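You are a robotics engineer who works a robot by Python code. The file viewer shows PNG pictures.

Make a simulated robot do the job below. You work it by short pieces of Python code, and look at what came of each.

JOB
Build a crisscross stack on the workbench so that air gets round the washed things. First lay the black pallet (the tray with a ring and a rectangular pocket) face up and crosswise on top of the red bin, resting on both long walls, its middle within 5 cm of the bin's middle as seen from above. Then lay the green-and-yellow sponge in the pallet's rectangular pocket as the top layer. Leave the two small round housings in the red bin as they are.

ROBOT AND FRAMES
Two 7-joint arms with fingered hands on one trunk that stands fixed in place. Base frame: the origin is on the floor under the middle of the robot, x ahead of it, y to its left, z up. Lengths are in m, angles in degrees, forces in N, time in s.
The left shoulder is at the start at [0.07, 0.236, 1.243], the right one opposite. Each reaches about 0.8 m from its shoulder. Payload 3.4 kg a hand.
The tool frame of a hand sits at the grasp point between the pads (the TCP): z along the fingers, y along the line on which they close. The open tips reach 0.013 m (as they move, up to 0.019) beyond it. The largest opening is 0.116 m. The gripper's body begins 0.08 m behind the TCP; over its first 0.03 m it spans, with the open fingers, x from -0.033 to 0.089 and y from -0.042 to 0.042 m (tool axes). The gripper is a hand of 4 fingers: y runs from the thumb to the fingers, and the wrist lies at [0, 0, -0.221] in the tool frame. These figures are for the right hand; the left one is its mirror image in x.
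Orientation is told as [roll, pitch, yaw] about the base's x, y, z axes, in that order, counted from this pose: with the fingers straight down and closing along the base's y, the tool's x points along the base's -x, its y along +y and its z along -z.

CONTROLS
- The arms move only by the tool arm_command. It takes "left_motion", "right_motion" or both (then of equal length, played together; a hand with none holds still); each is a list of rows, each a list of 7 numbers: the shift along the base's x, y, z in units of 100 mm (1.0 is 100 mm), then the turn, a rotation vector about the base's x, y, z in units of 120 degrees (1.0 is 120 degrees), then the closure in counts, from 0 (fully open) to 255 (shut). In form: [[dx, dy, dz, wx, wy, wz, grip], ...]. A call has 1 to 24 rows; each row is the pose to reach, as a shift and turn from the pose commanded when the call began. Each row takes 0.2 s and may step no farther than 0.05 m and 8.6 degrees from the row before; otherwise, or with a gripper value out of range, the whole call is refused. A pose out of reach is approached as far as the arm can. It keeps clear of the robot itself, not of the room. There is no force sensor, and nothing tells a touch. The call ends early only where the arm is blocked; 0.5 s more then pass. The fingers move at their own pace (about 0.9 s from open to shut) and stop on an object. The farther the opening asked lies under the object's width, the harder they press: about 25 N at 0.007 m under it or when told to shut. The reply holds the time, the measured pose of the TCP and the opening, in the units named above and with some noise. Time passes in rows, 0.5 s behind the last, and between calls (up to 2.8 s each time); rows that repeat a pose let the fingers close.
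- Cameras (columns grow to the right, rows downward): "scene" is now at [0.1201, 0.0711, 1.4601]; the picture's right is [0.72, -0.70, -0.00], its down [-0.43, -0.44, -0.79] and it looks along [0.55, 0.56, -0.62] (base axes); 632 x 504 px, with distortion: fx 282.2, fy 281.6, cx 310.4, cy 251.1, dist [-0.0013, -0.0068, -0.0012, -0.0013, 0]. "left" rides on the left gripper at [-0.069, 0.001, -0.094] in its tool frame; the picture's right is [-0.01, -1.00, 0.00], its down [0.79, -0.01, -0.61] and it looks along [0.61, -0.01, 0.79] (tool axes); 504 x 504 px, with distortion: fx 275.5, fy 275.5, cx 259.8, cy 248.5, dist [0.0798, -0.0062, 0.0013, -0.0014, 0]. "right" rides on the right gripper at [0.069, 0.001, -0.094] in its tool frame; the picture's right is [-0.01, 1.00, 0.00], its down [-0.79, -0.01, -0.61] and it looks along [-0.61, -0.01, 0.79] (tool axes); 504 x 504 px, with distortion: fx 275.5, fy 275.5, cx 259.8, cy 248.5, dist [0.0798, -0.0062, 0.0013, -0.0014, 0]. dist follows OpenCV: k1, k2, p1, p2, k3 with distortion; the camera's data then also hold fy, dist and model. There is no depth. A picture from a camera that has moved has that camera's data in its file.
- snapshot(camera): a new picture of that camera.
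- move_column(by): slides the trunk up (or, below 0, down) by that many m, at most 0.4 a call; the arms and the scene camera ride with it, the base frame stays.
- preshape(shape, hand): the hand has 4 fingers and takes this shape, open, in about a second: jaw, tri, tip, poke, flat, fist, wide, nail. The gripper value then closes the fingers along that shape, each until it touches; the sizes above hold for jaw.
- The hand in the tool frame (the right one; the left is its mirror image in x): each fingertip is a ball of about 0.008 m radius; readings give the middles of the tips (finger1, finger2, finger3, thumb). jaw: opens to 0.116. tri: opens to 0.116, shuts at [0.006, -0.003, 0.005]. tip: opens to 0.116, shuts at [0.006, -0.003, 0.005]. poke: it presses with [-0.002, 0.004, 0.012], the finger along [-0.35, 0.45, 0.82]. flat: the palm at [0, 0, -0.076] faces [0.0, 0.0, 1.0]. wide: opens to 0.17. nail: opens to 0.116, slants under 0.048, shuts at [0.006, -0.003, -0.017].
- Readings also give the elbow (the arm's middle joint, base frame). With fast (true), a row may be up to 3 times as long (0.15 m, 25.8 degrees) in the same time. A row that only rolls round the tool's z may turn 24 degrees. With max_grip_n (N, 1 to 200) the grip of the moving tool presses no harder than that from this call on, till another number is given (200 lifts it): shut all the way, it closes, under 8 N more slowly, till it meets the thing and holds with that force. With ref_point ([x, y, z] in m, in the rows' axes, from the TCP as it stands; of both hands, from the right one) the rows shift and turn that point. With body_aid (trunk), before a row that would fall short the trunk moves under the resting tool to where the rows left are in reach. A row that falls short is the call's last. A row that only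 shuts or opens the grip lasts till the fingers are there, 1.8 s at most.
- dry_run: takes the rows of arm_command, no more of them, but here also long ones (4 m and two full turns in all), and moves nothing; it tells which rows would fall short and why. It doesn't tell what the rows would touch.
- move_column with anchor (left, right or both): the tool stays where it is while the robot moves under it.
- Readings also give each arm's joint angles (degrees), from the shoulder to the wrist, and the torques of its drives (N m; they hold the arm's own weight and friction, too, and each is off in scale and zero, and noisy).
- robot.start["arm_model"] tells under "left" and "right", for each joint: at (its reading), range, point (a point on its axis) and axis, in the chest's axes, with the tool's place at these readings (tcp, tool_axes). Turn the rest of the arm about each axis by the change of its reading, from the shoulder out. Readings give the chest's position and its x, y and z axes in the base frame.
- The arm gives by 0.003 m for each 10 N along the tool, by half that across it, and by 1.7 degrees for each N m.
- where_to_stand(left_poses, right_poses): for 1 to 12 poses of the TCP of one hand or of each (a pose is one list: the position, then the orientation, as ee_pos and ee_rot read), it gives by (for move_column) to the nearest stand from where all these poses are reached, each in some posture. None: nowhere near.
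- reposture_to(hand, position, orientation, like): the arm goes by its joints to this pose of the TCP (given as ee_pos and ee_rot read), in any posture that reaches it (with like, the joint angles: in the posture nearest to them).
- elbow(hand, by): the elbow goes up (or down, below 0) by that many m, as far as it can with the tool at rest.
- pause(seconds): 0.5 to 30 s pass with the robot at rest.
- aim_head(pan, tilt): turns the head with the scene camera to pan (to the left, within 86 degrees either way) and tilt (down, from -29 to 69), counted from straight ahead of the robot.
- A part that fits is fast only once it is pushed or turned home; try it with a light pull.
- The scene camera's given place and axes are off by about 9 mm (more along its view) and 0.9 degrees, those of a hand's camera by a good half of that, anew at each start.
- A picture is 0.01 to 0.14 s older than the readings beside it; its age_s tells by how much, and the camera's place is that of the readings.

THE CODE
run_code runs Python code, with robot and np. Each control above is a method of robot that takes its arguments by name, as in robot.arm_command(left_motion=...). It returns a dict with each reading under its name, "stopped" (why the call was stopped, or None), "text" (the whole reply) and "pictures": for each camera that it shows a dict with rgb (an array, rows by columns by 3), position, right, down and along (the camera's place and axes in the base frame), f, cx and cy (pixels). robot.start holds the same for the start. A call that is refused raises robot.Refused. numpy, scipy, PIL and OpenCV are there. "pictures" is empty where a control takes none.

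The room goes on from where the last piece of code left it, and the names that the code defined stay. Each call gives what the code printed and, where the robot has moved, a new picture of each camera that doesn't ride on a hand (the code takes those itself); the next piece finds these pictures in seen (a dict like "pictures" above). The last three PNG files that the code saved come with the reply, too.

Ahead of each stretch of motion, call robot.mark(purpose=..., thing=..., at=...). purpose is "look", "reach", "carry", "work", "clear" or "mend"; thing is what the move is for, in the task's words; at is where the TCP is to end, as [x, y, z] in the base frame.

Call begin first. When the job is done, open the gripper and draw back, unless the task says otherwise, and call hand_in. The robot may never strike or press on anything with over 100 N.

Request:
begin()

```text
The code runs in /workdir/runs/start0.
clock: 0.0
left_ee_pos: [0.2684, 0.3118, 1.235]
left_ee_rot: [0.0, 0.0, 0.1]
left_opening: 0.116
left_shape: jaw
left_fingertips: [[-0.0189, 0.0658, 0.0053], [0.0191, 0.066, 0.0053], [0.0191, -0.066, 0.0049], [-0.019, -0.0661, 0.0048]]
left_joint angles: [31.0, 117.3, 7.9, 129.3, -44.6, 103.1, -51.1]
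left_joint torques: [2.68, 5.82, 3.39, -3.48, -0.05, -0.11, 0.04]
left_elbow: [0.03, 0.478, 1.3699]
right_ee_pos: [0.4106, 0.0411, 1.2664]
right_ee_rot: [0.0, 0.1, 0.0]
right_opening: 0.1159
right_shape: jaw
right_fingertips: [[0.0197, 0.0664, 0.005], [-0.0189, 0.0656, 0.005], [-0.0202, -0.0651, 0.0052], [0.0192, -0.0659, 0.0049]]
right_joint angles: [111.4, 2.2, -70.0, 72.4, 105.9, -115.2, -12.4]
right_joint torques: [11.6, 1.55, 5.35, -0.72, 0.01, 0.02, 0.05]
right_elbow: [0.3208, -0.2218, 1.3514]
trunk travel left (down, up): [-0.75, 0.19]
chest position: [0.0028, 0.0016, 1.2436]
chest axes: [[1.0, -0.0002, -0.0019], [0.0002, 1.0, -0.0014], [0.0019, 0.0014, 1.0]]
head pan, tilt: [45.7, 37.9]
at 0 s; pictures: scene
```

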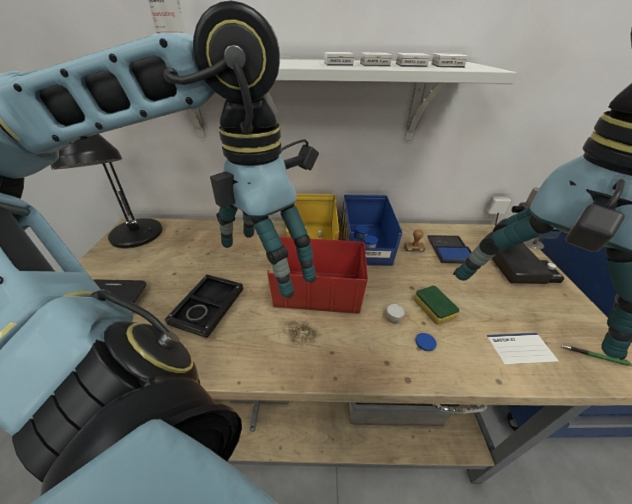

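```python
from PIL import Image
import cv2, json
print(robot.start.keys())
print(robot.start['arm_model'])
P={}
for c in ['scene','left','right']:
    r=robot.snapshot(camera=c)
    P[c]=r['pictures'][c]
    print({k:v for k,v in P[c].items() if k!='rgb'})
    im=Image.fromarray(P[c]['rgb']); im.resize((im.width*2,im.height*2),Image.LANCZOS).save(f'{c}0.png')
```

```text
dict_keys(['stopped', 'text', 'clock', 'left_ee_pos', 'left_ee_rot', 'left_opening', 'left_shape', 'left_fingertips', 'left_joint angles', 'left_joint torques', 'left_elbow', 'right_ee_pos', 'right_ee_rot', 'right_opening', 'right_shape', 'right_fingertips', 'right_joint angles', 'right_joint torques', 'right_elbow', 'trunk travel left (down, up)', 'chest position', 'chest axes', 'head pan, tilt', 'pictures', 'arm_model'])
{'left': {'at': [31.0, 117.31, 7.93, 129.34, -44.62, 103.06, -51.06], 'range': [[-66.0, 170.0], [-23.0, 147.0], [-147.0, 147.0], [2.0, 144.0], [-164.0, 164.0], [-115.0, 115.0], [-172.0, 172.0]], 'point': [[0.0676, 0.1674, 0.0005], [0.0676, 0.2343, 0.0006], [0.0482, 0.3072, 0.0329], [0.0253, 0.4753, 0.126], [0.1078, 0.4344, 0.168], [0.2641, 0.3079, 0.2149], [0.2643, 0.3081, 0.1599]], 'axis': [[0.0, -1.0, -0.0014], [0.8562, -0.0007, 0.5167], [0.2371, -0.888, -0.3941], [0.5728, 0.4554, -0.6815], [-0.7571, 0.6125, -0.227], [0.6283, 0.778, 0.0036], [-0.0032, -0.0021, 1.0]], 'slides': [False, False, False, False, False, False, False], 'tcp': [0.2648, 0.3084, -0.0065], 'tool_axes': [[-1.0, -0.0003, -0.0032], [-0.0003, 1.0, 0.0021], [0.0032, 0.0021, -1.0]]}, 'right': {'at': [111.44, 2.2, -70.04, 72.37, 105.85, -115.18, -12.44], 'range': [[-66.0, 170.0], [-23.0, 147.0], [-147.0, 147.0], [2.0, 144.0], [-164.0, 164.0], [-115.0, 115.0], [-172.0, 172.0]], 'point': [[0.0676, -0.171, 0.0], [0.0676,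 -0.2379, -0.0001], [0.1439, -0.2411, 0.03], [0.3192, -0.2216, 0.1098], [0.3642, -0.1451, 0.1584], [0.4043, 0.0371, 0.2467], [0.4044, 0.0372, 0.1917]], 'axis': [[0.0, -1.0, -0.0014], [0.3673, 0.0013, -0.9301], [0.9294, -0.0389, 0.367], [-0.3574, -0.3424, 0.8689], [0.194, 0.8829, 0.4277], [0.9765, -0.2157, 0.0023], [0.0028, 0.0019, -1.0]], 'slides': [False, False, False, False, False, False, False], 'tcp': [0.4049, 0.0376, 0.0253], 'tool_axes': [[-1.0, 0.0003, -0.0028], [0.0003, 1.0, 0.0019], [0.0028, 0.0019, -1.0]]}}
{'position': array([0.1201, 0.0711, 1.4601]), 'right': array([ 7.158e-01, -6.983e-01, -4.000e-04]), 'down': array([-0.4306, -0.441 , -0.7874]), 'along': array([ 0.5497,  0.5638, -0.6164]), 'f': 282.2, 'cx': 310.4, 'cy': 251.1, 'fy': 281.6, 'dist': array([-0.0013, -0.0068, -0.0012, -0.0013,  0.    ]), 'model': 'radial', 'age_s': 0.044}
{'position': array([0.338 , 0.3126, 1.3294]), 'right': array([ 9.8e-03, -1.0e+00, -4.0e-04]), 'down': array([-0.7943, -0.0081,  0.6076]), 'along': array([-0.6075, -0.0057, -0.7943]), 'f': 275.5, 'cx': 259.8, 'cy': 248.5, 'fy': 275.5, 'dist': array([ 0.0798, -0.0062,  0.0013, -0.0014,  0.    ]), 'model': 'radial', 'age_s': 0.029}
{'position': array([0.3398, 0.0428, 1.3605]), 'right': array([9.5e-03, 1.0e+00, 7.0e-04]), 'down': array([ 0.7967, -0.0081,  0.6044]), 'along': array([ 0.6044, -0.0052, -0.7967]), 'f': 275.5, 'cx': 259.8, 'cy': 248.5, 'fy': 275.5, 'dist': array([ 0.0798, -0.0062,  0.0013, -0.0014,  0.    ]), 'model': 'radial', 'age_s': 0.026}
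at 0 s; pictures: scene0.png, left0.png, right0.png
```

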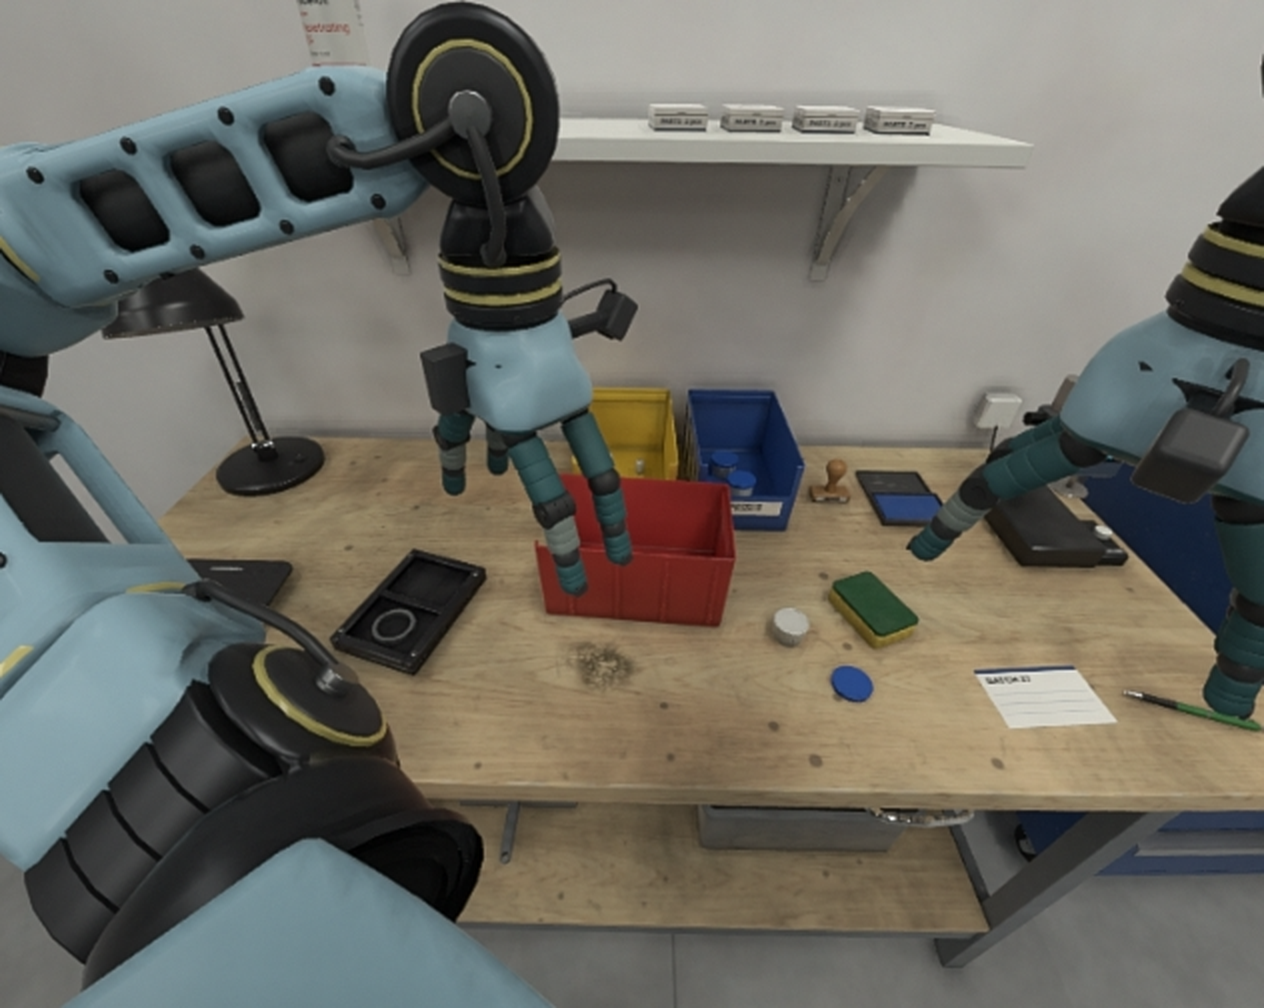

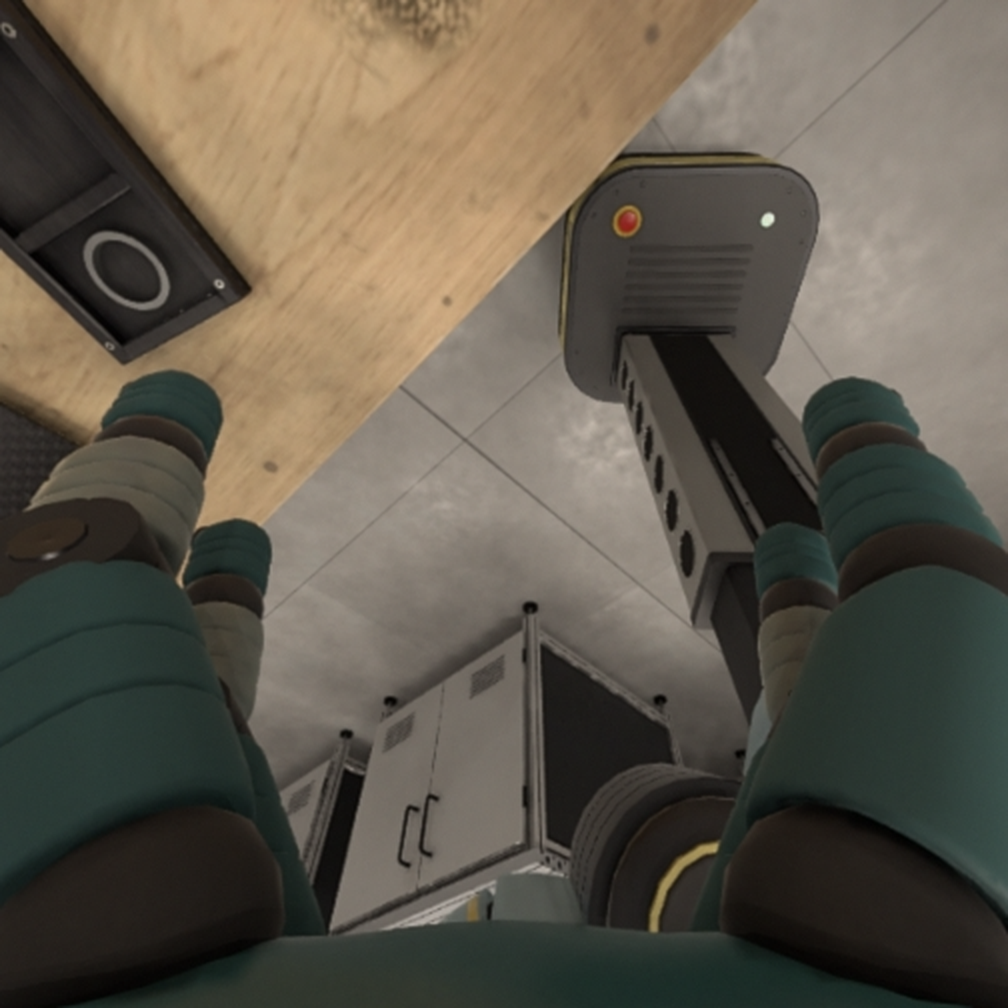

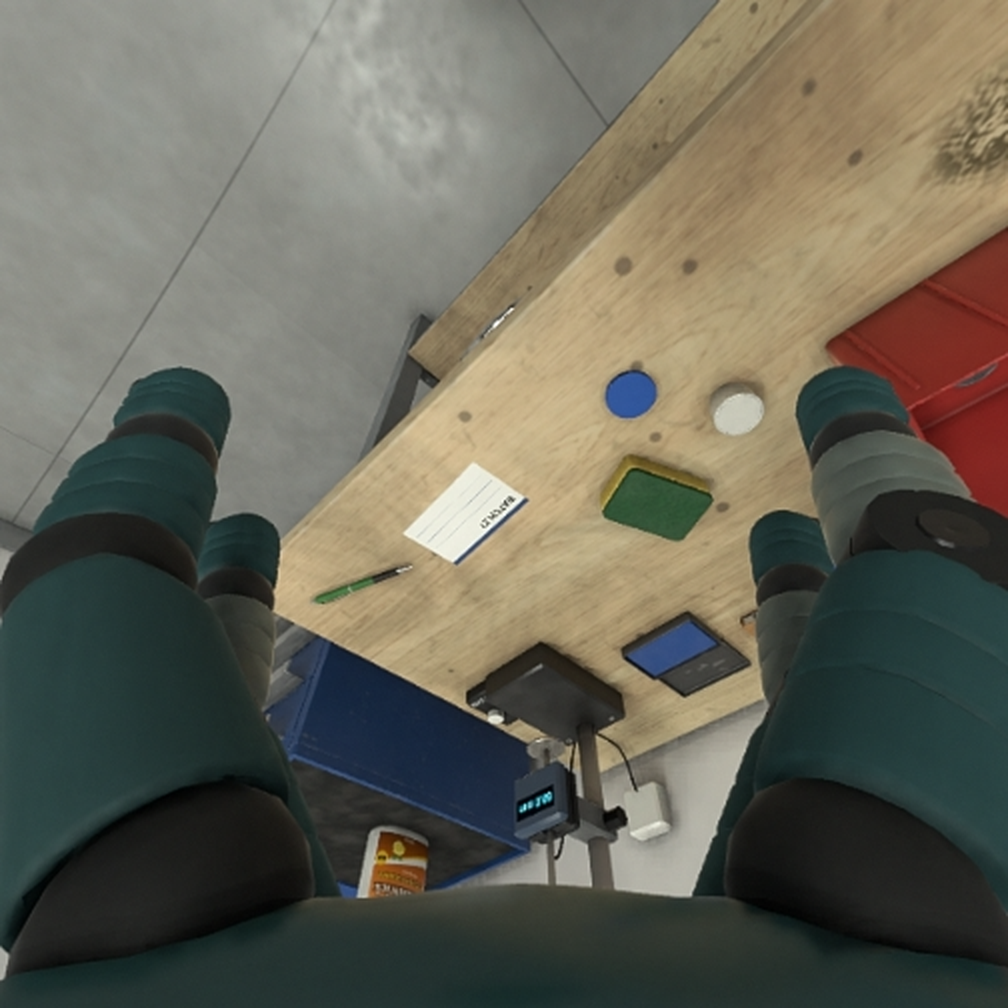

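```python
def ray(p,u,v):
    K=np.array([[p['f'],0,p['cx']],[0,p.get('fy',p['f']),p['cy']],[0,0,1]])
    x,y=cv2.undistortPoints(np.array([[[u,v]]],float),K,np.array(p['dist'],float))[0,0]
    d=x*np.array(p['right'])+y*np.array(p['down'])+np.array(p['along'])
    return np.array(p['position']),d/np.linalg.norm(d)
def onz(p,u,v,z):
    o,d=ray(p,u,v); return o+d*(z-o[2])/d[2]
def tri(obs):
    A=np.zeros((3,3));b=np.zeros(3);R=[]
    for p,u,v in obs:
        o,d=ray(p,u,v);M=np.eye(3)-np.outer(d,d);A+=M;b+=M@o;R.append((o,M))
    X=np.linalg.solve(A,b)
    return X,[round(float(np.linalg.norm(M@(X-o))),4) for o,M in R]
def proj(p,X):
    X=np.atleast_2d(X)-np.array(p['position'])
    C=np.stack([X@p['right'],X@p['down'],X@p['along']],1)
    K=np.array([[p['f'],0,p['cx']],[0,p.get('fy',p['f']),p['cy']],[0,0,1]])
    return cv2.projectPoints(C,np.zeros(3),np.zeros(3),K,np.array(p['dist'],float))[0][:,0]
def crop(p,box,s,name,gain=1.0,gamma=1.0):
    a=p['rgb'].astype(float)/255
    a=np.clip(a*gain,0,1)**gamma
    im=Image.fromarray((a*255).astype(np.uint8)).crop(box)
    im.resize((im.width*s,im.height*s),Image.BICUBIC).save(name)
h=lambda u,v:((u+.5)/2-.5,(v+.5)/2-.5)
np.set_printoptions(precision=4,suppress=True)
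for a,b in [((815,761),(623,265)),((774,726),(689,266)),((997,763),(464,416)),((665,705),(855,157)),((852,684),(631,393)),((791,622),(738,413)),((976,671),(528,498)),((1116,722),(403,533))]:
    print(tri([(P['scene'],*h(*a)),(P['right'],*h(*b))]))
for a,b in [((478,765),(447,300)),((394,625),(126,270)),((413,672),(249,291))]:
    print(tri([(P['scene'],*h(*a)),(P['left'],*h(*b))]))
crop(P['scene'],(155,260,255,350),10,'a.png',1.0,0.6)
crop(P['scene'],(255,220,385,330),8,'b.png',1.0,0.8)
crop(P['left'],(0,0,150,200),6,'c.png',1.0,0.6)
```

```text
(array([0.4636, 0.1323, 0.8942]), [0.0082, 0.0082])
(array([0.4663, 0.1845, 0.8933]), [0.0078, 0.0078])
(array([ 0.5871, -0.001 ,  0.9077]), [0.0101, 0.0101])
(array([0.398 , 0.283 , 0.8981]), [0.007, 0.007])
(array([0.5779, 0.152 , 0.89  ]), [0.0075, 0.0075])
(array([0.5946, 0.2492, 0.9027]), [0.0067, 0.0067])
(array([0.6905, 0.0563, 0.9008]), [0.0082, 0.0082])
(array([ 0.7061, -0.0703,  0.9297]), [0.0101, 0.0101])
(array([0.2094, 0.3622, 0.9281]), [0.0018, 0.0018])
(array([0.2286, 0.5603, 0.9487]), [0.0022, 0.0022])
(array([0.2149, 0.4941, 0.9382]), [0.0016, 0.0016])
at 0 s; pictures: a.png, b.png, c.png
```

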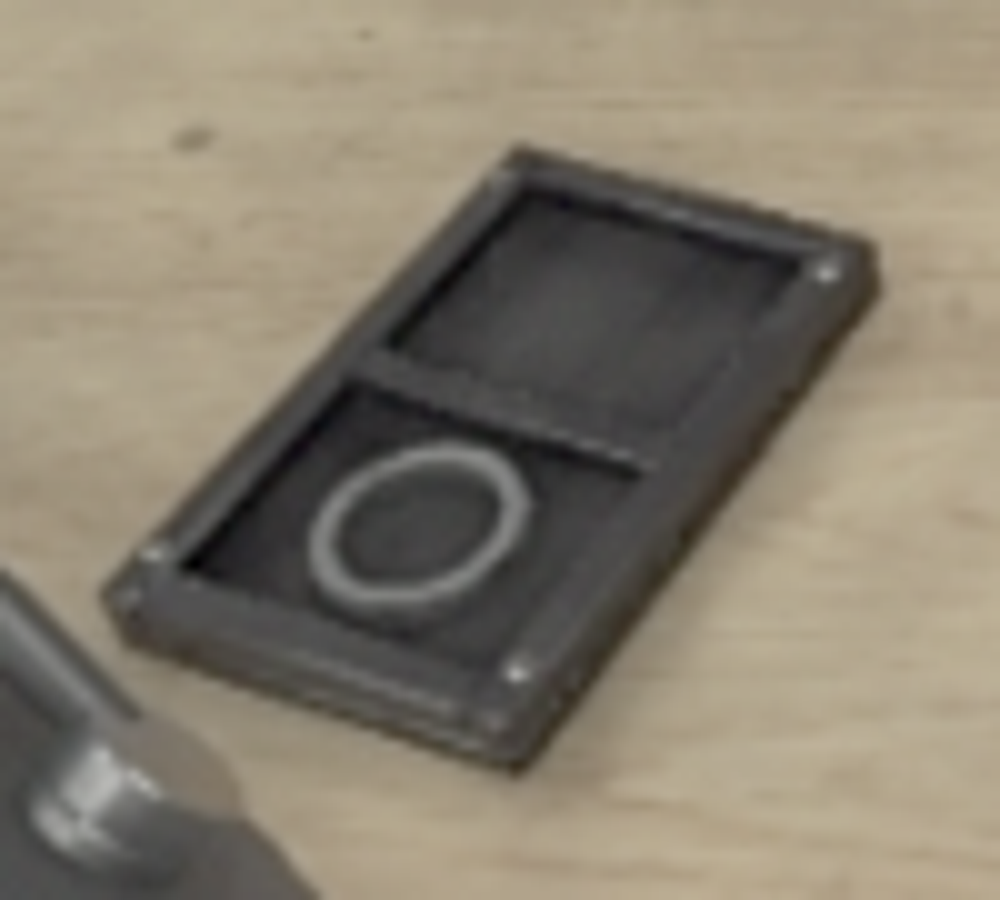

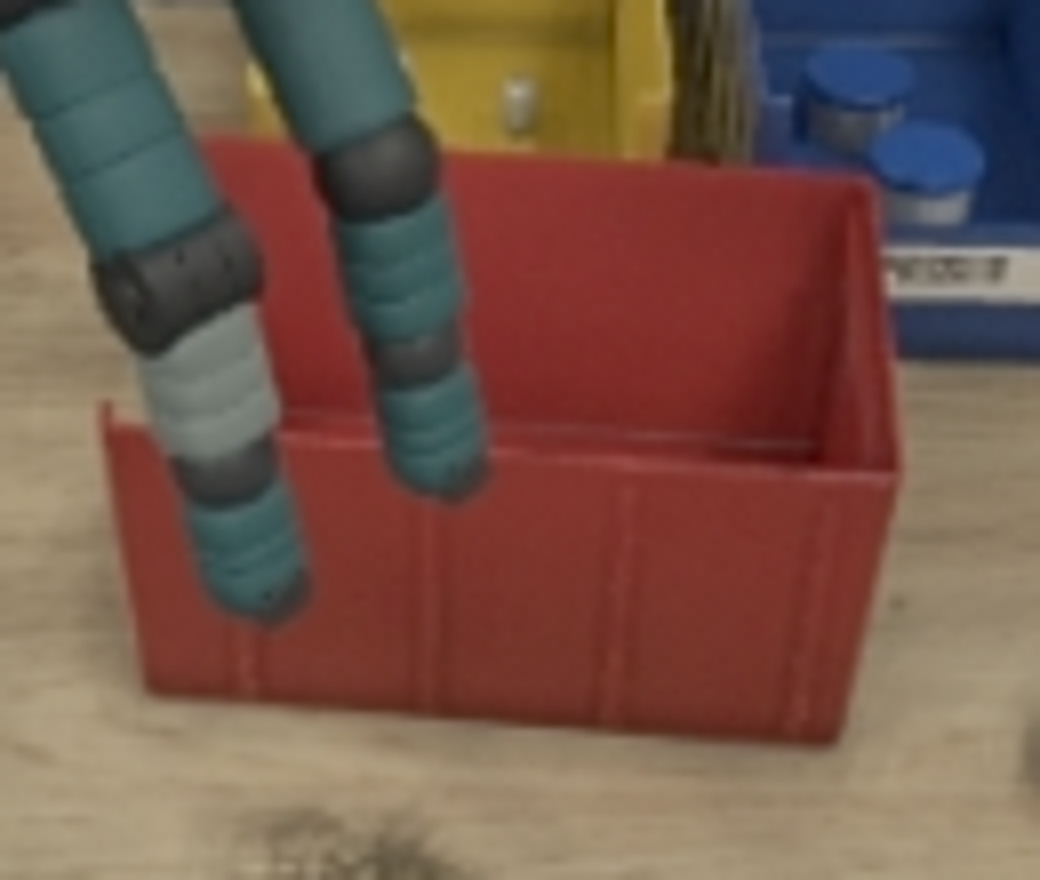

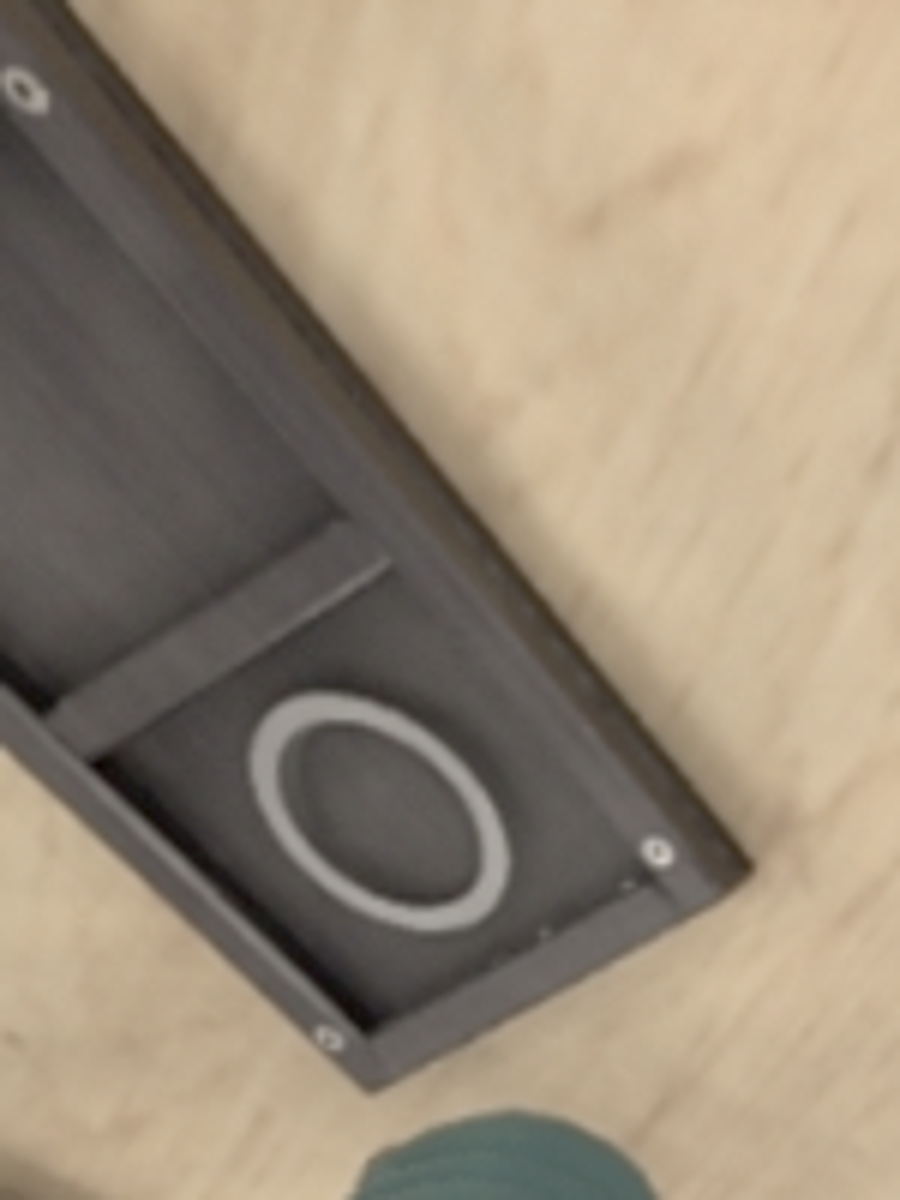

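```python
def ortho(p,z,x0,x1,y0,y1,res=0.001,gamma=1.0):
    xs=np.arange(x1,x0,-res);ys=np.arange(y1,y0,-res)
    X,Y=np.meshgrid(xs,ys,indexing='ij')
    W=np.stack([X.ravel(),Y.ravel(),np.full(X.size,z)],1)
    uv=proj(p,W).reshape(len(xs),len(ys),2).astype(np.float32)
    a=cv2.remap(p['rgb'],uv[...,0],uv[...,1],cv2.INTER_CUBIC)
    return (255*(a/255.)**gamma).astype(np.uint8)
for c,n in zip(['scene','left','right'],'abc'):
    Image.fromarray(ortho(P[c],0.91,0.05,0.95,-0.15,0.85)).save(n+'.png')
```

```text
at 0 s; pictures: a.png, b.png, c.png
```

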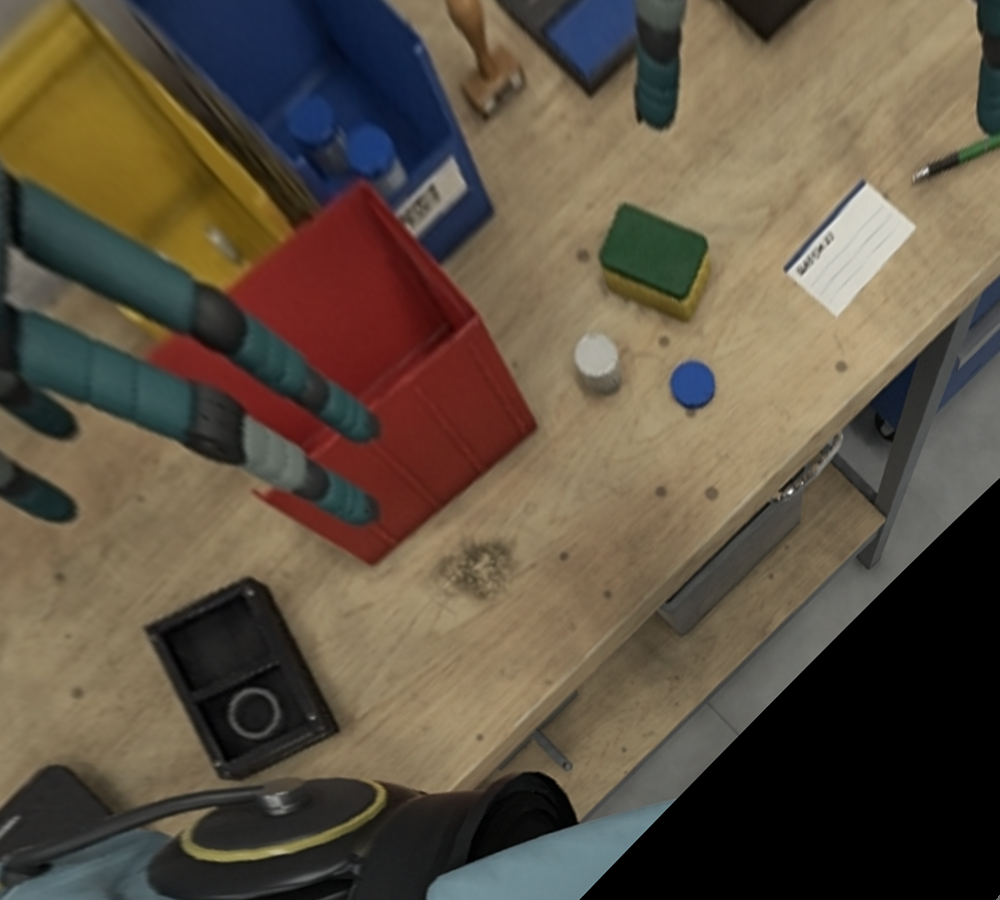

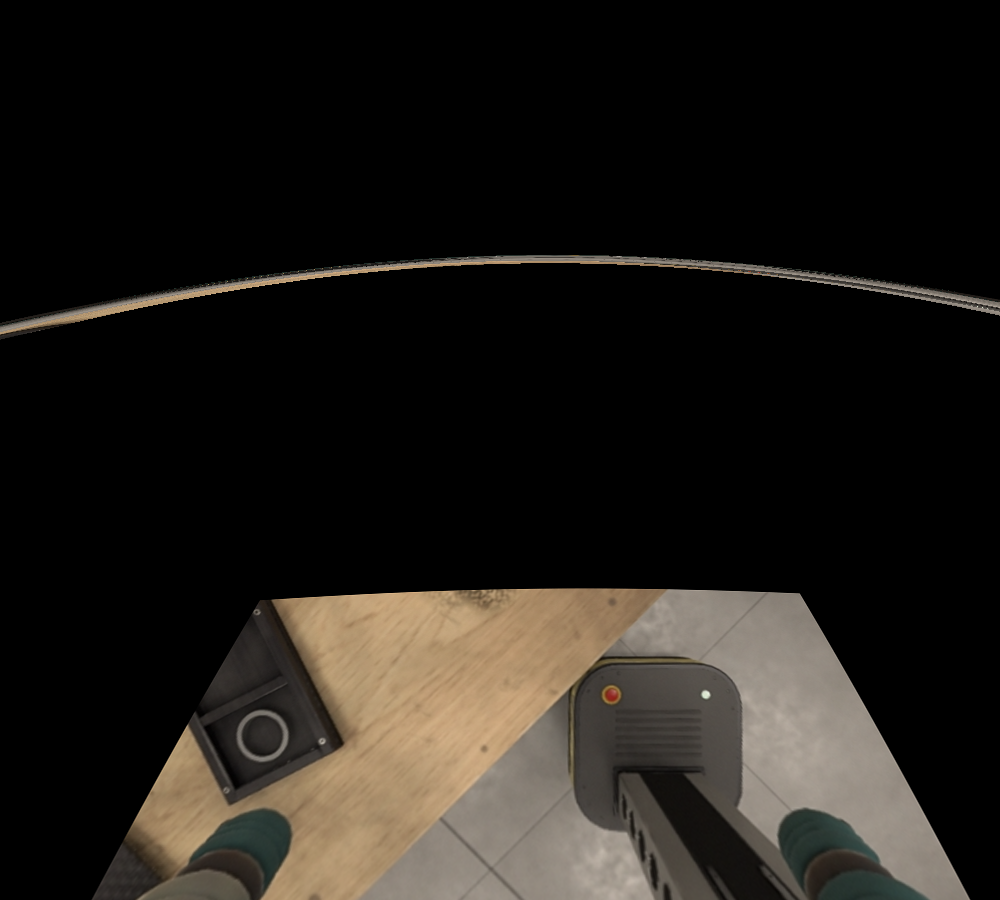

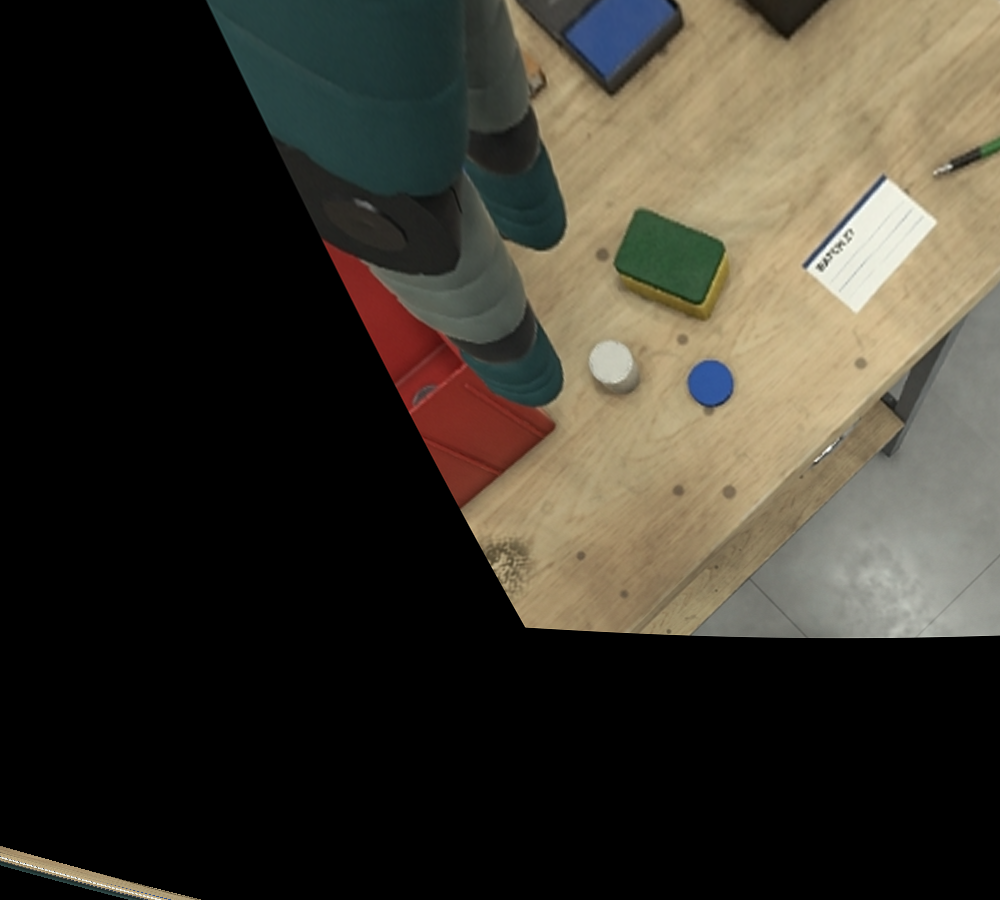

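```python
from scipy.spatial.transform import Rotation as Rot
from scipy.optimize import least_squares
R0=np.diag([-1.,1,-1])
def Rtool(rpy): return Rot.from_euler('xyz',rpy,degrees=True).as_matrix()@R0
def tips(r,hand):
    return np.array(r[hand+'_ee_pos'])+np.array(r[hand+'_fingertips'])@Rtool(r[hand+'_ee_rot']).T
from PIL import ImageDraw
def draw(p,pts,name,s=2,box=None,gamma=1.0,lines=None):
    a=(255*(p['rgb']/255.)**gamma).astype(np.uint8)
    im=Image.fromarray(a)
    if box is None: box=(0,0,im.width,im.height)
    im=im.crop(box); im=im.resize((im.width*s,im.height*s),Image.BICUBIC)
    d=ImageDraw.Draw(im)
    f=lambda X:(proj(p,X)-np.array(box[:2])+.5)*s-.5
    if pts is not None and len(pts):
        for u,v in f(np.array(pts)): d.ellipse([u-3,v-3,u+3,v+3],outline=(255,0,255))
    for L in (lines or []):
        L=np.array(L); Q=np.concatenate([np.linspace(L[i],L[i+1],10) for i in range(len(L)-1)])
        d.line([tuple(q) for q in f(Q)],fill=(0,255,255),width=1)
    im.save(name)
S=robot.start
draw(P['scene'],np.vstack([tips(S,'left'),tips(S,'right')]),'a.png',3,(200,180,632,380))
draw(P['left'],tips(S,'left'),'b.png',2)
draw(P['right'],tips(S,'right'),'c.png',2)
```

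```text
at 0 s; pictures: a.png, b.png, c.png
```

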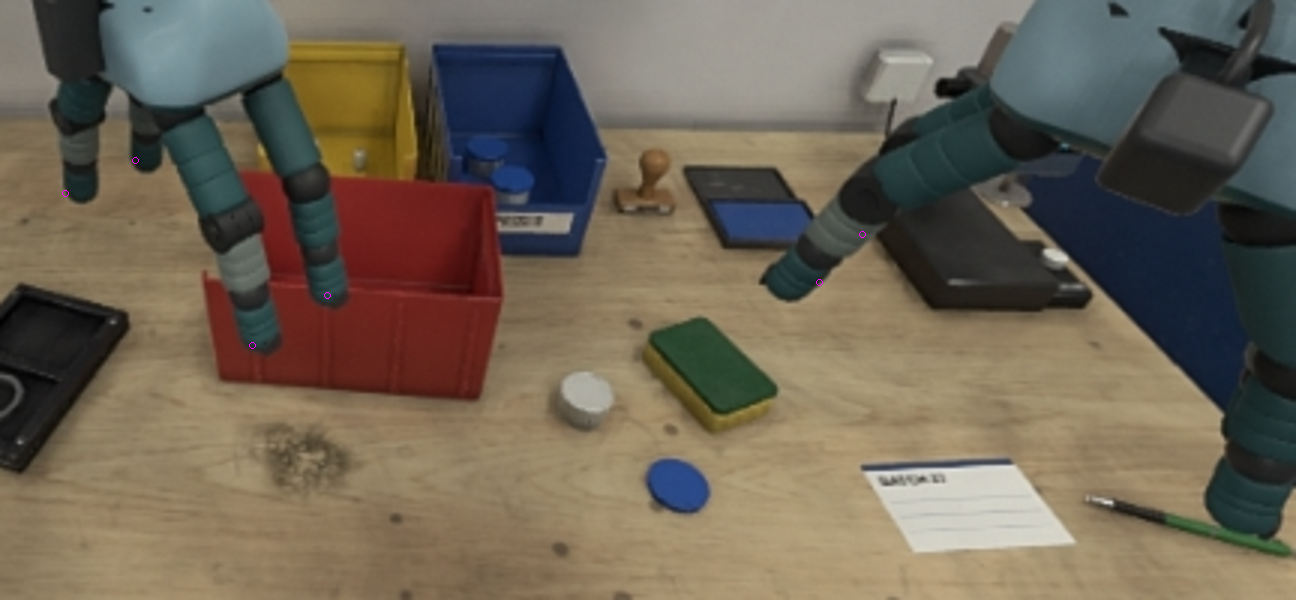

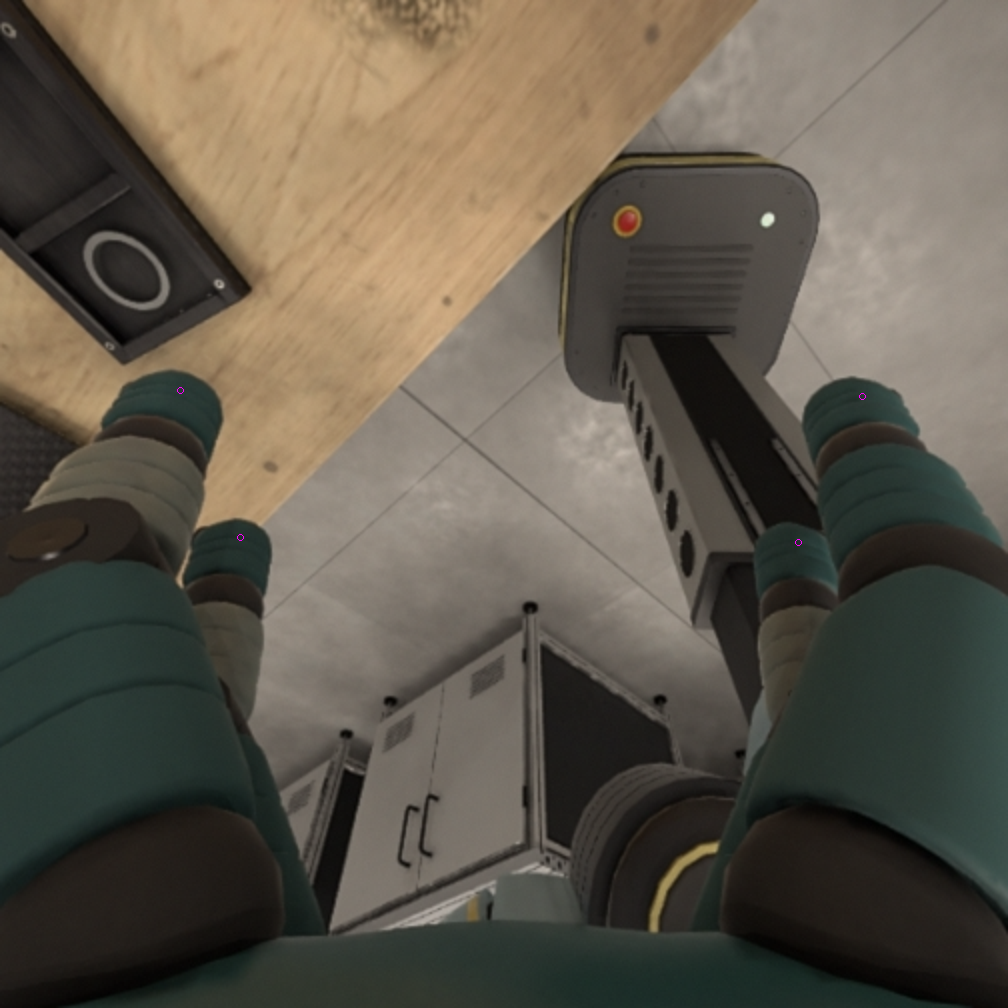

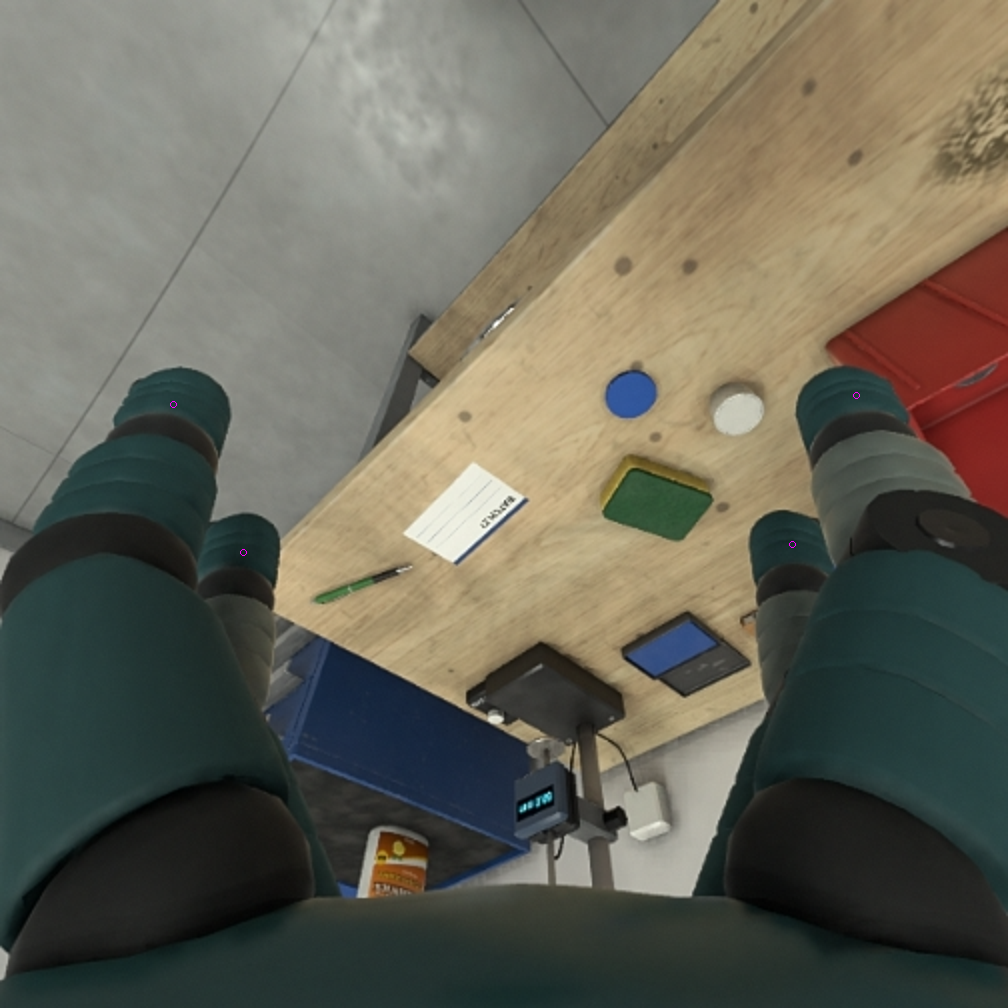

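```python
def fix(p,e):
    M=np.stack([p['right'],p['down'],p['along']],1).astype(float)
    U,_,Vt=np.linalg.svd(M);M=U@Vt
    q=dict(p);q['position']=np.array(p['position'])+M@e[:3]
    M2=M@Rot.from_rotvec(e[3:]).as_matrix()
    q['right'],q['down'],q['along']=M2.T
    return q
PIC={'s0':('scene',P['scene']),'l0':('left',P['left']),'r0':('right',P['right'])}
def o2p(k,u,v,z=0.91,x1=.95,y1=.85,res=.001): return tuple(proj(PIC[k][1],[x1-v*res,y1-u*res,z])[0])
def c2p(u,v,box,s): return ((u+.5)/s-.5+box[0],(v+.5)/s-.5+box[1])
# name: (on_table, [(pic,(u,v),sigma)])
F={}
def add(n,tab,k,uv,s=0.5): F.setdefault(n,[tab,[]])[1].append((k,uv,s))
for n,a,b in [('k1',(712,493),(729,492)),('k2',(661,491),(678,490)),('k3',(841,366),(860,363)),('k4',(564,555),(580,555)),('k5',(608,594),(624,594)),('k6',(664,341),(682,339)),('k7',(583,255),(602,254)),('c1',(784,269),(803,266)),('c2',(863,180),(883,175)),('c3',(915,228),(936,222)),('c4',(837,315),(856,312)),('binFR',(537,428),(555,427))]:
    add(n,1,'s0',o2p('s0',*a));add(n,1,'r0',o2p('r0',*b))
add('k5',1,'l0',o2p('l0',612,602));add('k8',1,'l0',o2p('l0',484,748));add('k8',1,'s0',o2p('s0',480,737))
add('k9',1,'l0',o2p('l0',553,691),1);add('k9',1,'s0',o2p('s0',549,682),1)
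for n,a,b in [('sc1',(519,670),(657,851)),('sc2',(155,551),(329,1039)),('sc3',(826,270),(25,90)),('ring',(420,526),(380,811))]:
    add(n,0,'s0',c2p(*a,(155,260),10),.6);add(n,0,'l0',c2p(*b,(0,0),6),.6)
KN=[]
tl,tr=tips(S,'left'),tips(S,'right')
def nearest(k,T,uv,s):
    i=np.argmin(np.linalg.norm(proj(PIC[k][1],T)-uv,axis=1));KN.append((k,T[i],uv,s))
for uv in [(81,187),(147,157),(261,335),(328,290)]: nearest('s0',tl,c2p(*uv,(200,180),3),1.5)
nearest('s0',tr,c2p(791,281,(200,180),3),2);nearest('s0',tr,c2p(1243,508,(200,180),3),3)
for uv in [(172,403),(235,547),(853,409),(790,550)]: nearest('l0',tl,h(*uv),4)
for uv in [(181,401),(244,542),(845,399),(786,540)]: nearest('r0',tr,h(*uv),4)
cams=['scene','left','right']
def bundle(verbose=True):
    names=list(F)
    X0=[]
    for n in names:
        ob=F[n][1]
        X0.append(onz(PIC[ob[0][0]][1],*ob[0][1],0.91))
    keys=list(PIC)
    x0=np.concatenate([np.zeros(18),[0.91],np.ravel(X0),np.zeros(6*len(keys))])
    def getC(x):
        E={c:x[6*i:6*i+6] for i,c in enumerate(cams)}
        J=x[19+3*len(names):].reshape(-1,6)
        return E,{k:fix(PIC[k][1],E[PIC[k][0]]+J[i]) for i,k in enumerate(keys)},J
    def res(x):
        E,C,J=getC(x);r=[]
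        r+=list(E['scene']/np.array([.006,.006,.013]+[np.radians(.6)]*3))
        for c in cams[1:]: r+=list(E[c]/np.array([.003,.003,.005]+[np.radians(.35)]*3))
        r+=list((J/np.array([.0005]*3+[np.radians(.08)]*3)).ravel())
        for i,n in enumerate(names):
            X=x[19+3*i:22+3*i]
            if F[n][0]==1: r.append((X[2]-x[18])/0.0005)
            for k,uv,s in F[n][1]: r+=list((proj(C[k],X)[0]-uv)/s)
        for k,X,uv,s in KN: r+=list((proj(C[k],X)[0]-uv)/s)
        return np.array(r)
    o=least_squares(res,x0,x_scale=0.01,loss='soft_l1',f_scale=2)
    E,C,J=getC(o.x);cov=np.linalg.inv(o.jac.T@o.jac)
    XX={n:o.x[19+3*i:22+3*i] for i,n in enumerate(names)}
    if verbose:
        print('cost',o.cost,'table',o.x[18],'+-',cov[18,18]**.5)
        for c in cams: print(c,E[c][:3],np.degrees(E[c][3:]))
        for n in names: print(n,XX[n],[ (k,np.round(proj(C[k],XX[n])[0]-uv,1).tolist()) for k,uv,s in F[n][1]])
    return E,C,XX,o.x[18]
E,C,XX,ZT=bundle()
```

```text
cost 6.2762240379081256 table 0.8984447761247115 +- 0.003503463430826468
scene [-0.0012 -0.0026 -0.0196] [-0.6131  0.0502 -0.4072]
left [ 0.0013 -0.0016 -0.0005] [0.3435 0.0294 0.0898]
right [-0.0006  0.0009 -0.0035] [ 0.1009  0.4876 -0.2247]
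k1 [0.459  0.1262 0.8984] [('s0', [-0.0, -0.0]), ('r0', [-0.0, -0.0])]
k2 [0.4606 0.1791 0.8984] [('s0', [0.1, -0.0]), ('r0', [0.1, -0.0])]
k3 [ 0.593  -0.008   0.8984] [('s0', [-0.0, -0.0]), ('r0', [-0.0, -0.0])]
k4 [0.3927 0.28   0.8985] [('s0', [-0.2, -0.0]), ('r0', [-0.1, 0.0])]
k5 [0.3526 0.2341 0.8985] [('s0', [-0.1, 0.0]), ('r0', [-0.0, -0.1]), ('l0', [-0.0, -0.1])]
k6 [0.6166 0.1764 0.8984] [('s0', [0.1, 0.0]), ('r0', [0.1, -0.0])]
k7 [0.7041 0.2601 0.8984] [('s0', [0.2, 0.2]), ('r0', [0.2, 0.0])]
c1 [0.6928 0.0519 0.8984] [('s0', [-0.0, 0.1]), ('r0', [0.0, 0.1])]
c2 [ 0.7869 -0.0301  0.8984] [('s0', [-0.1, 0.0]), ('r0', [-0.1, 0.0])]
c3 [ 0.7384 -0.0849  0.8984] [('s0', [0.0, -0.1]), ('r0', [-0.0, -0.1])]
c4 [ 0.6458 -0.0035  0.8985] [('s0', [-0.1, 0.0]), ('r0', [-0.1, 0.1])]
binFR [0.5248 0.3073 0.8984] [('s0', [0.3, 0.0]), ('r0', [0.2, -0.1])]
k8 [0.2031 0.3657 0.8985] [('l0', [-0.1, 0.0]), ('s0', [0.1, 0.2])]
k9 [0.2612 0.2948 0.8984] [('l0', [-0.0, 0.1]), ('s0', [0.2, -0.1])]
sc1 [0.2185 0.5189 0.9232] [('s0', [-0.1, -0.0]), ('l0', [0.0, -0.0])]
sc2 [0.1717 0.6098 0.9249] [('s0', [-0.0, -0.0]), ('l0', [0.0, -0.0])]
sc3 [0.3429 0.5846 0.9193] [('s0', [-0.1, -0.1]), ('l0', [0.0, -0.0])]
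ring [0.2231 0.5804 0.9169] [('s0', [-0.1, -0.0]), ('l0', [0.0, -0.0])]
at 0 s; pictures: none, as the robot has not moved
```

```python
s0=C['s0']
pc=[onz(s0,*c2p(u,v,(155,260),10),0.922) for u,v in [(517,143),(876,243),(517,722),(102,594)]]
print(np.array(pc)); print([np.linalg.norm(pc[i]-pc[(i+1)%4]) for i in range(4)], np.mean(pc,0))
for i in range(4):
    d=pc[(i+1)%4]-pc[i];print(np.degrees(np.arctan2(d[1],d[0])))
print('pocket',np.array([onz(s0,*c2p(u,v,(155,260),10),0.922) for u,v in [(530,183),(812,262),(670,440),(380,345)]]))
b=lambda u,v:c2p(u,v,(255,220),8)
FR=onz(s0,*b(838,745),ZT);FL=onz(s0,*b(146,693),ZT);print('bin bottom',FR,FL,np.linalg.norm(FR-FL))
for z in [1.0,1.01,1.02,1.03]:
    print(z,[onz(s0,*b(u,v),z) for u,v in [(900,472),(103,405),(878,180),(200,138)]])
crop(P['scene'],(405,275,475,335),12,'a.png')
crop(P['right'],(290,215,370,285),12,'b.png')
crop(P['right'],(400,100,504,260),6,'c.png')
```

```text
[[0.3062 0.6847 0.922 ]
 [0.3573 0.5809 0.922 ]
 [0.2114 0.5068 0.922 ]
 [0.1575 0.6086 0.922 ]]
[np.float64(0.11564618789930717), np.float64(0.16372052320079533), np.float64(0.11521716430641062), np.float64(0.16706833874365612)] [0.2581 0.5953 0.922 ]
-63.771950777673446
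-153.07073179119845
117.89003590929362
27.078986191788037
pocket [[0.3009 0.6673 0.922 ]
 [0.3408 0.5868 0.922 ]
 [0.2806 0.5575 0.922 ]
 [0.2427 0.6387 0.922 ]]
bin bottom [0.5267 0.3073 0.8984] [0.3799 0.4781 0.8984] 0.22519119962502576
1.0 [array([0.5485, 0.3157, 1.    ]), array([0.394 , 0.5047, 1.    ]), array([0.6614, 0.4104, 1.    ]), array([0.5053, 0.594 , 1.    ])]
1.01 [array([0.5392, 0.3103, 1.01  ]), array([0.388 , 0.4954, 1.01  ]), array([0.6498, 0.4031, 1.01  ]), array([0.497 , 0.5827, 1.01  ])]
1.02 [array([0.53 , 0.305, 1.02 ]), array([0.382, 0.486, 1.02 ]), array([0.6382, 0.3957, 1.02  ]), array([0.4886, 0.5715, 1.02  ])]
1.03 [array([0.5207, 0.2996, 1.03  ]), array([0.376 , 0.4767, 1.03  ]), array([0.6265, 0.3884, 1.03  ]), array([0.4803, 0.5603, 1.03  ])]
at 0 s; pictures: a.png, b.png, c.png
```

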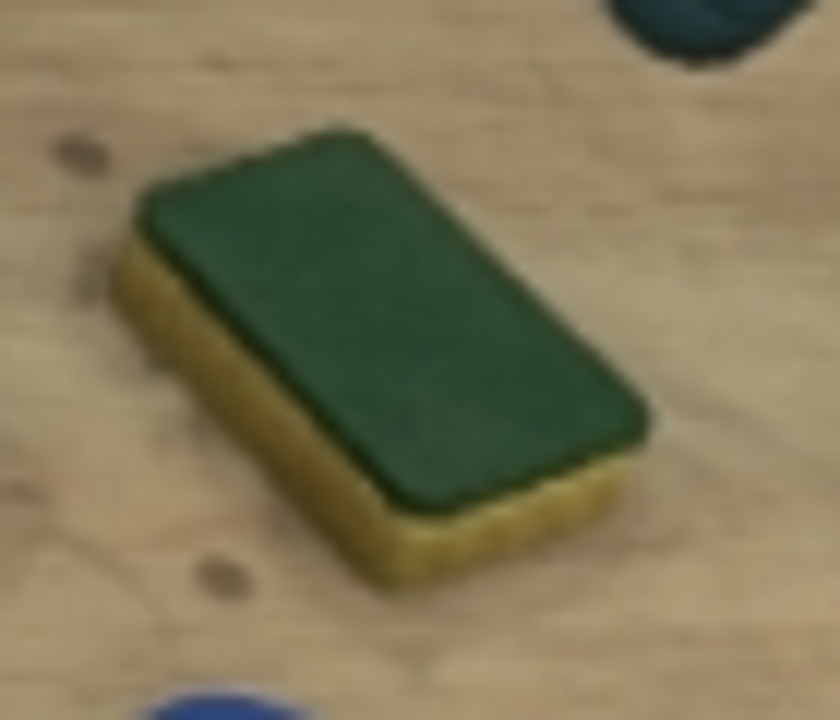

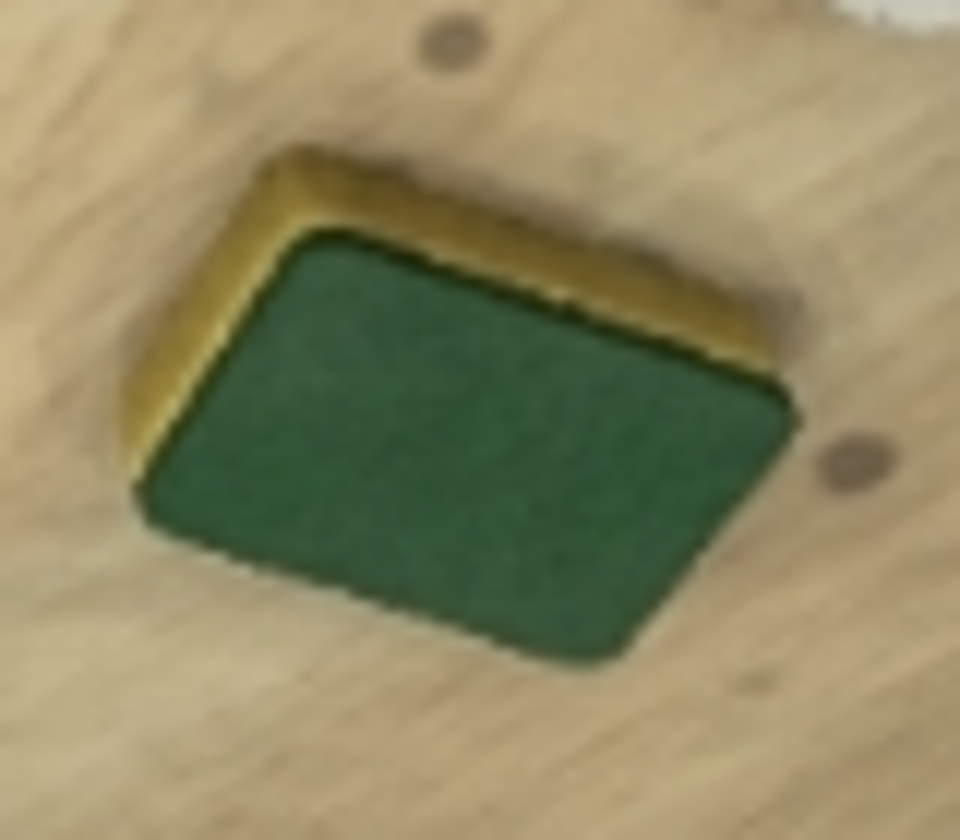

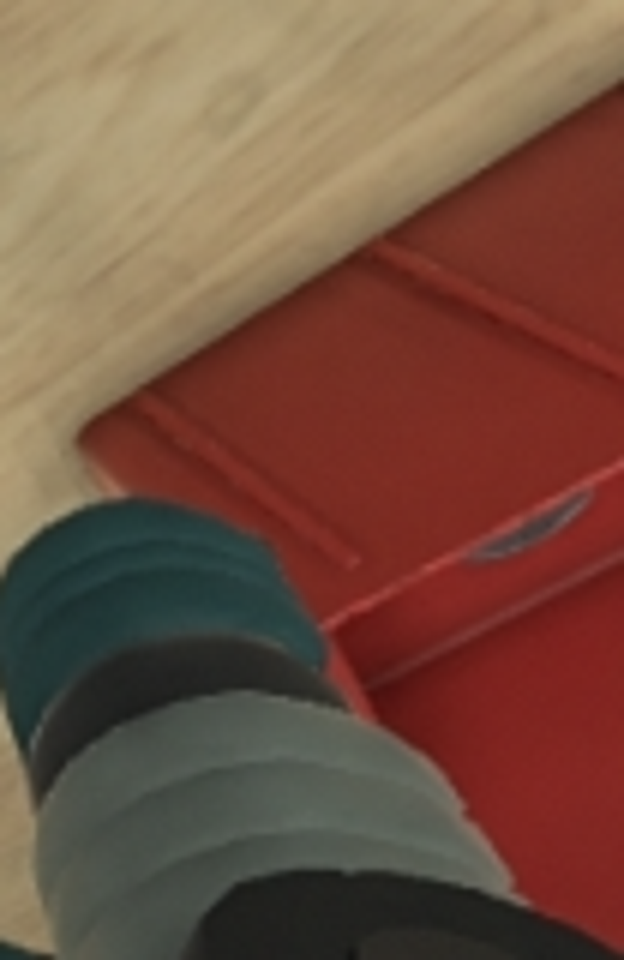

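```python
r0=C['r0']
A=[(118,205),(345,112),(672,425),(420,535)]
B=[(815,395),(605,685),(122,510),(312,215)]
sp=[]
for a,bb in zip(A,B):
    X,e=tri([(s0,*c2p(*a,(405,275),12)),(r0,*c2p(*bb,(290,215),12))]);sp.append(X);print(X,e)
sp=np.array(sp);print(sp.mean(0))
for i in range(4):
    d=sp[(i+1)%4]-sp[i];print(np.linalg.norm(d[:2]),np.degrees(np.arctan2(d[1],d[0])))
print(tri([(s0,*b(900,472)),(r0,*c2p(322,632,(400,100),6))]))
for yaw in [27,-153]:
  print(yaw,robot.where_to_stand(left_poses=[[0.258,0.595,0.915,0,0,yaw],[0.258,0.595,1.05,0,0,yaw],[0.51,0.44,1.035,0,0,yaw+13],[0.51,0.44,1.12,0,0,yaw+13]])['text'])
```

```text
[0.6697 0.2386 0.9237] [0.0004, 0.0004]
[0.7418 0.2191 0.9155] [0.0011, 0.0011]
[0.6844 0.1245 0.9353] [0.0006, 0.0006]
[0.6321 0.1503 0.9246] [0.0007, 0.0007]
[0.682  0.1831 0.9248]
0.07470033072372288 -15.091828617366223
0.11066555219158039 -121.2355420490083
0.058323986472684754 153.77209849548726
0.09596257075869302 66.94412238992726
(array([0.5187, 0.2984, 1.032 ]), [0.0002, 0.0002])
27 by: 0.0
-153 by: 0.0
at 0 s; pictures: scene
```

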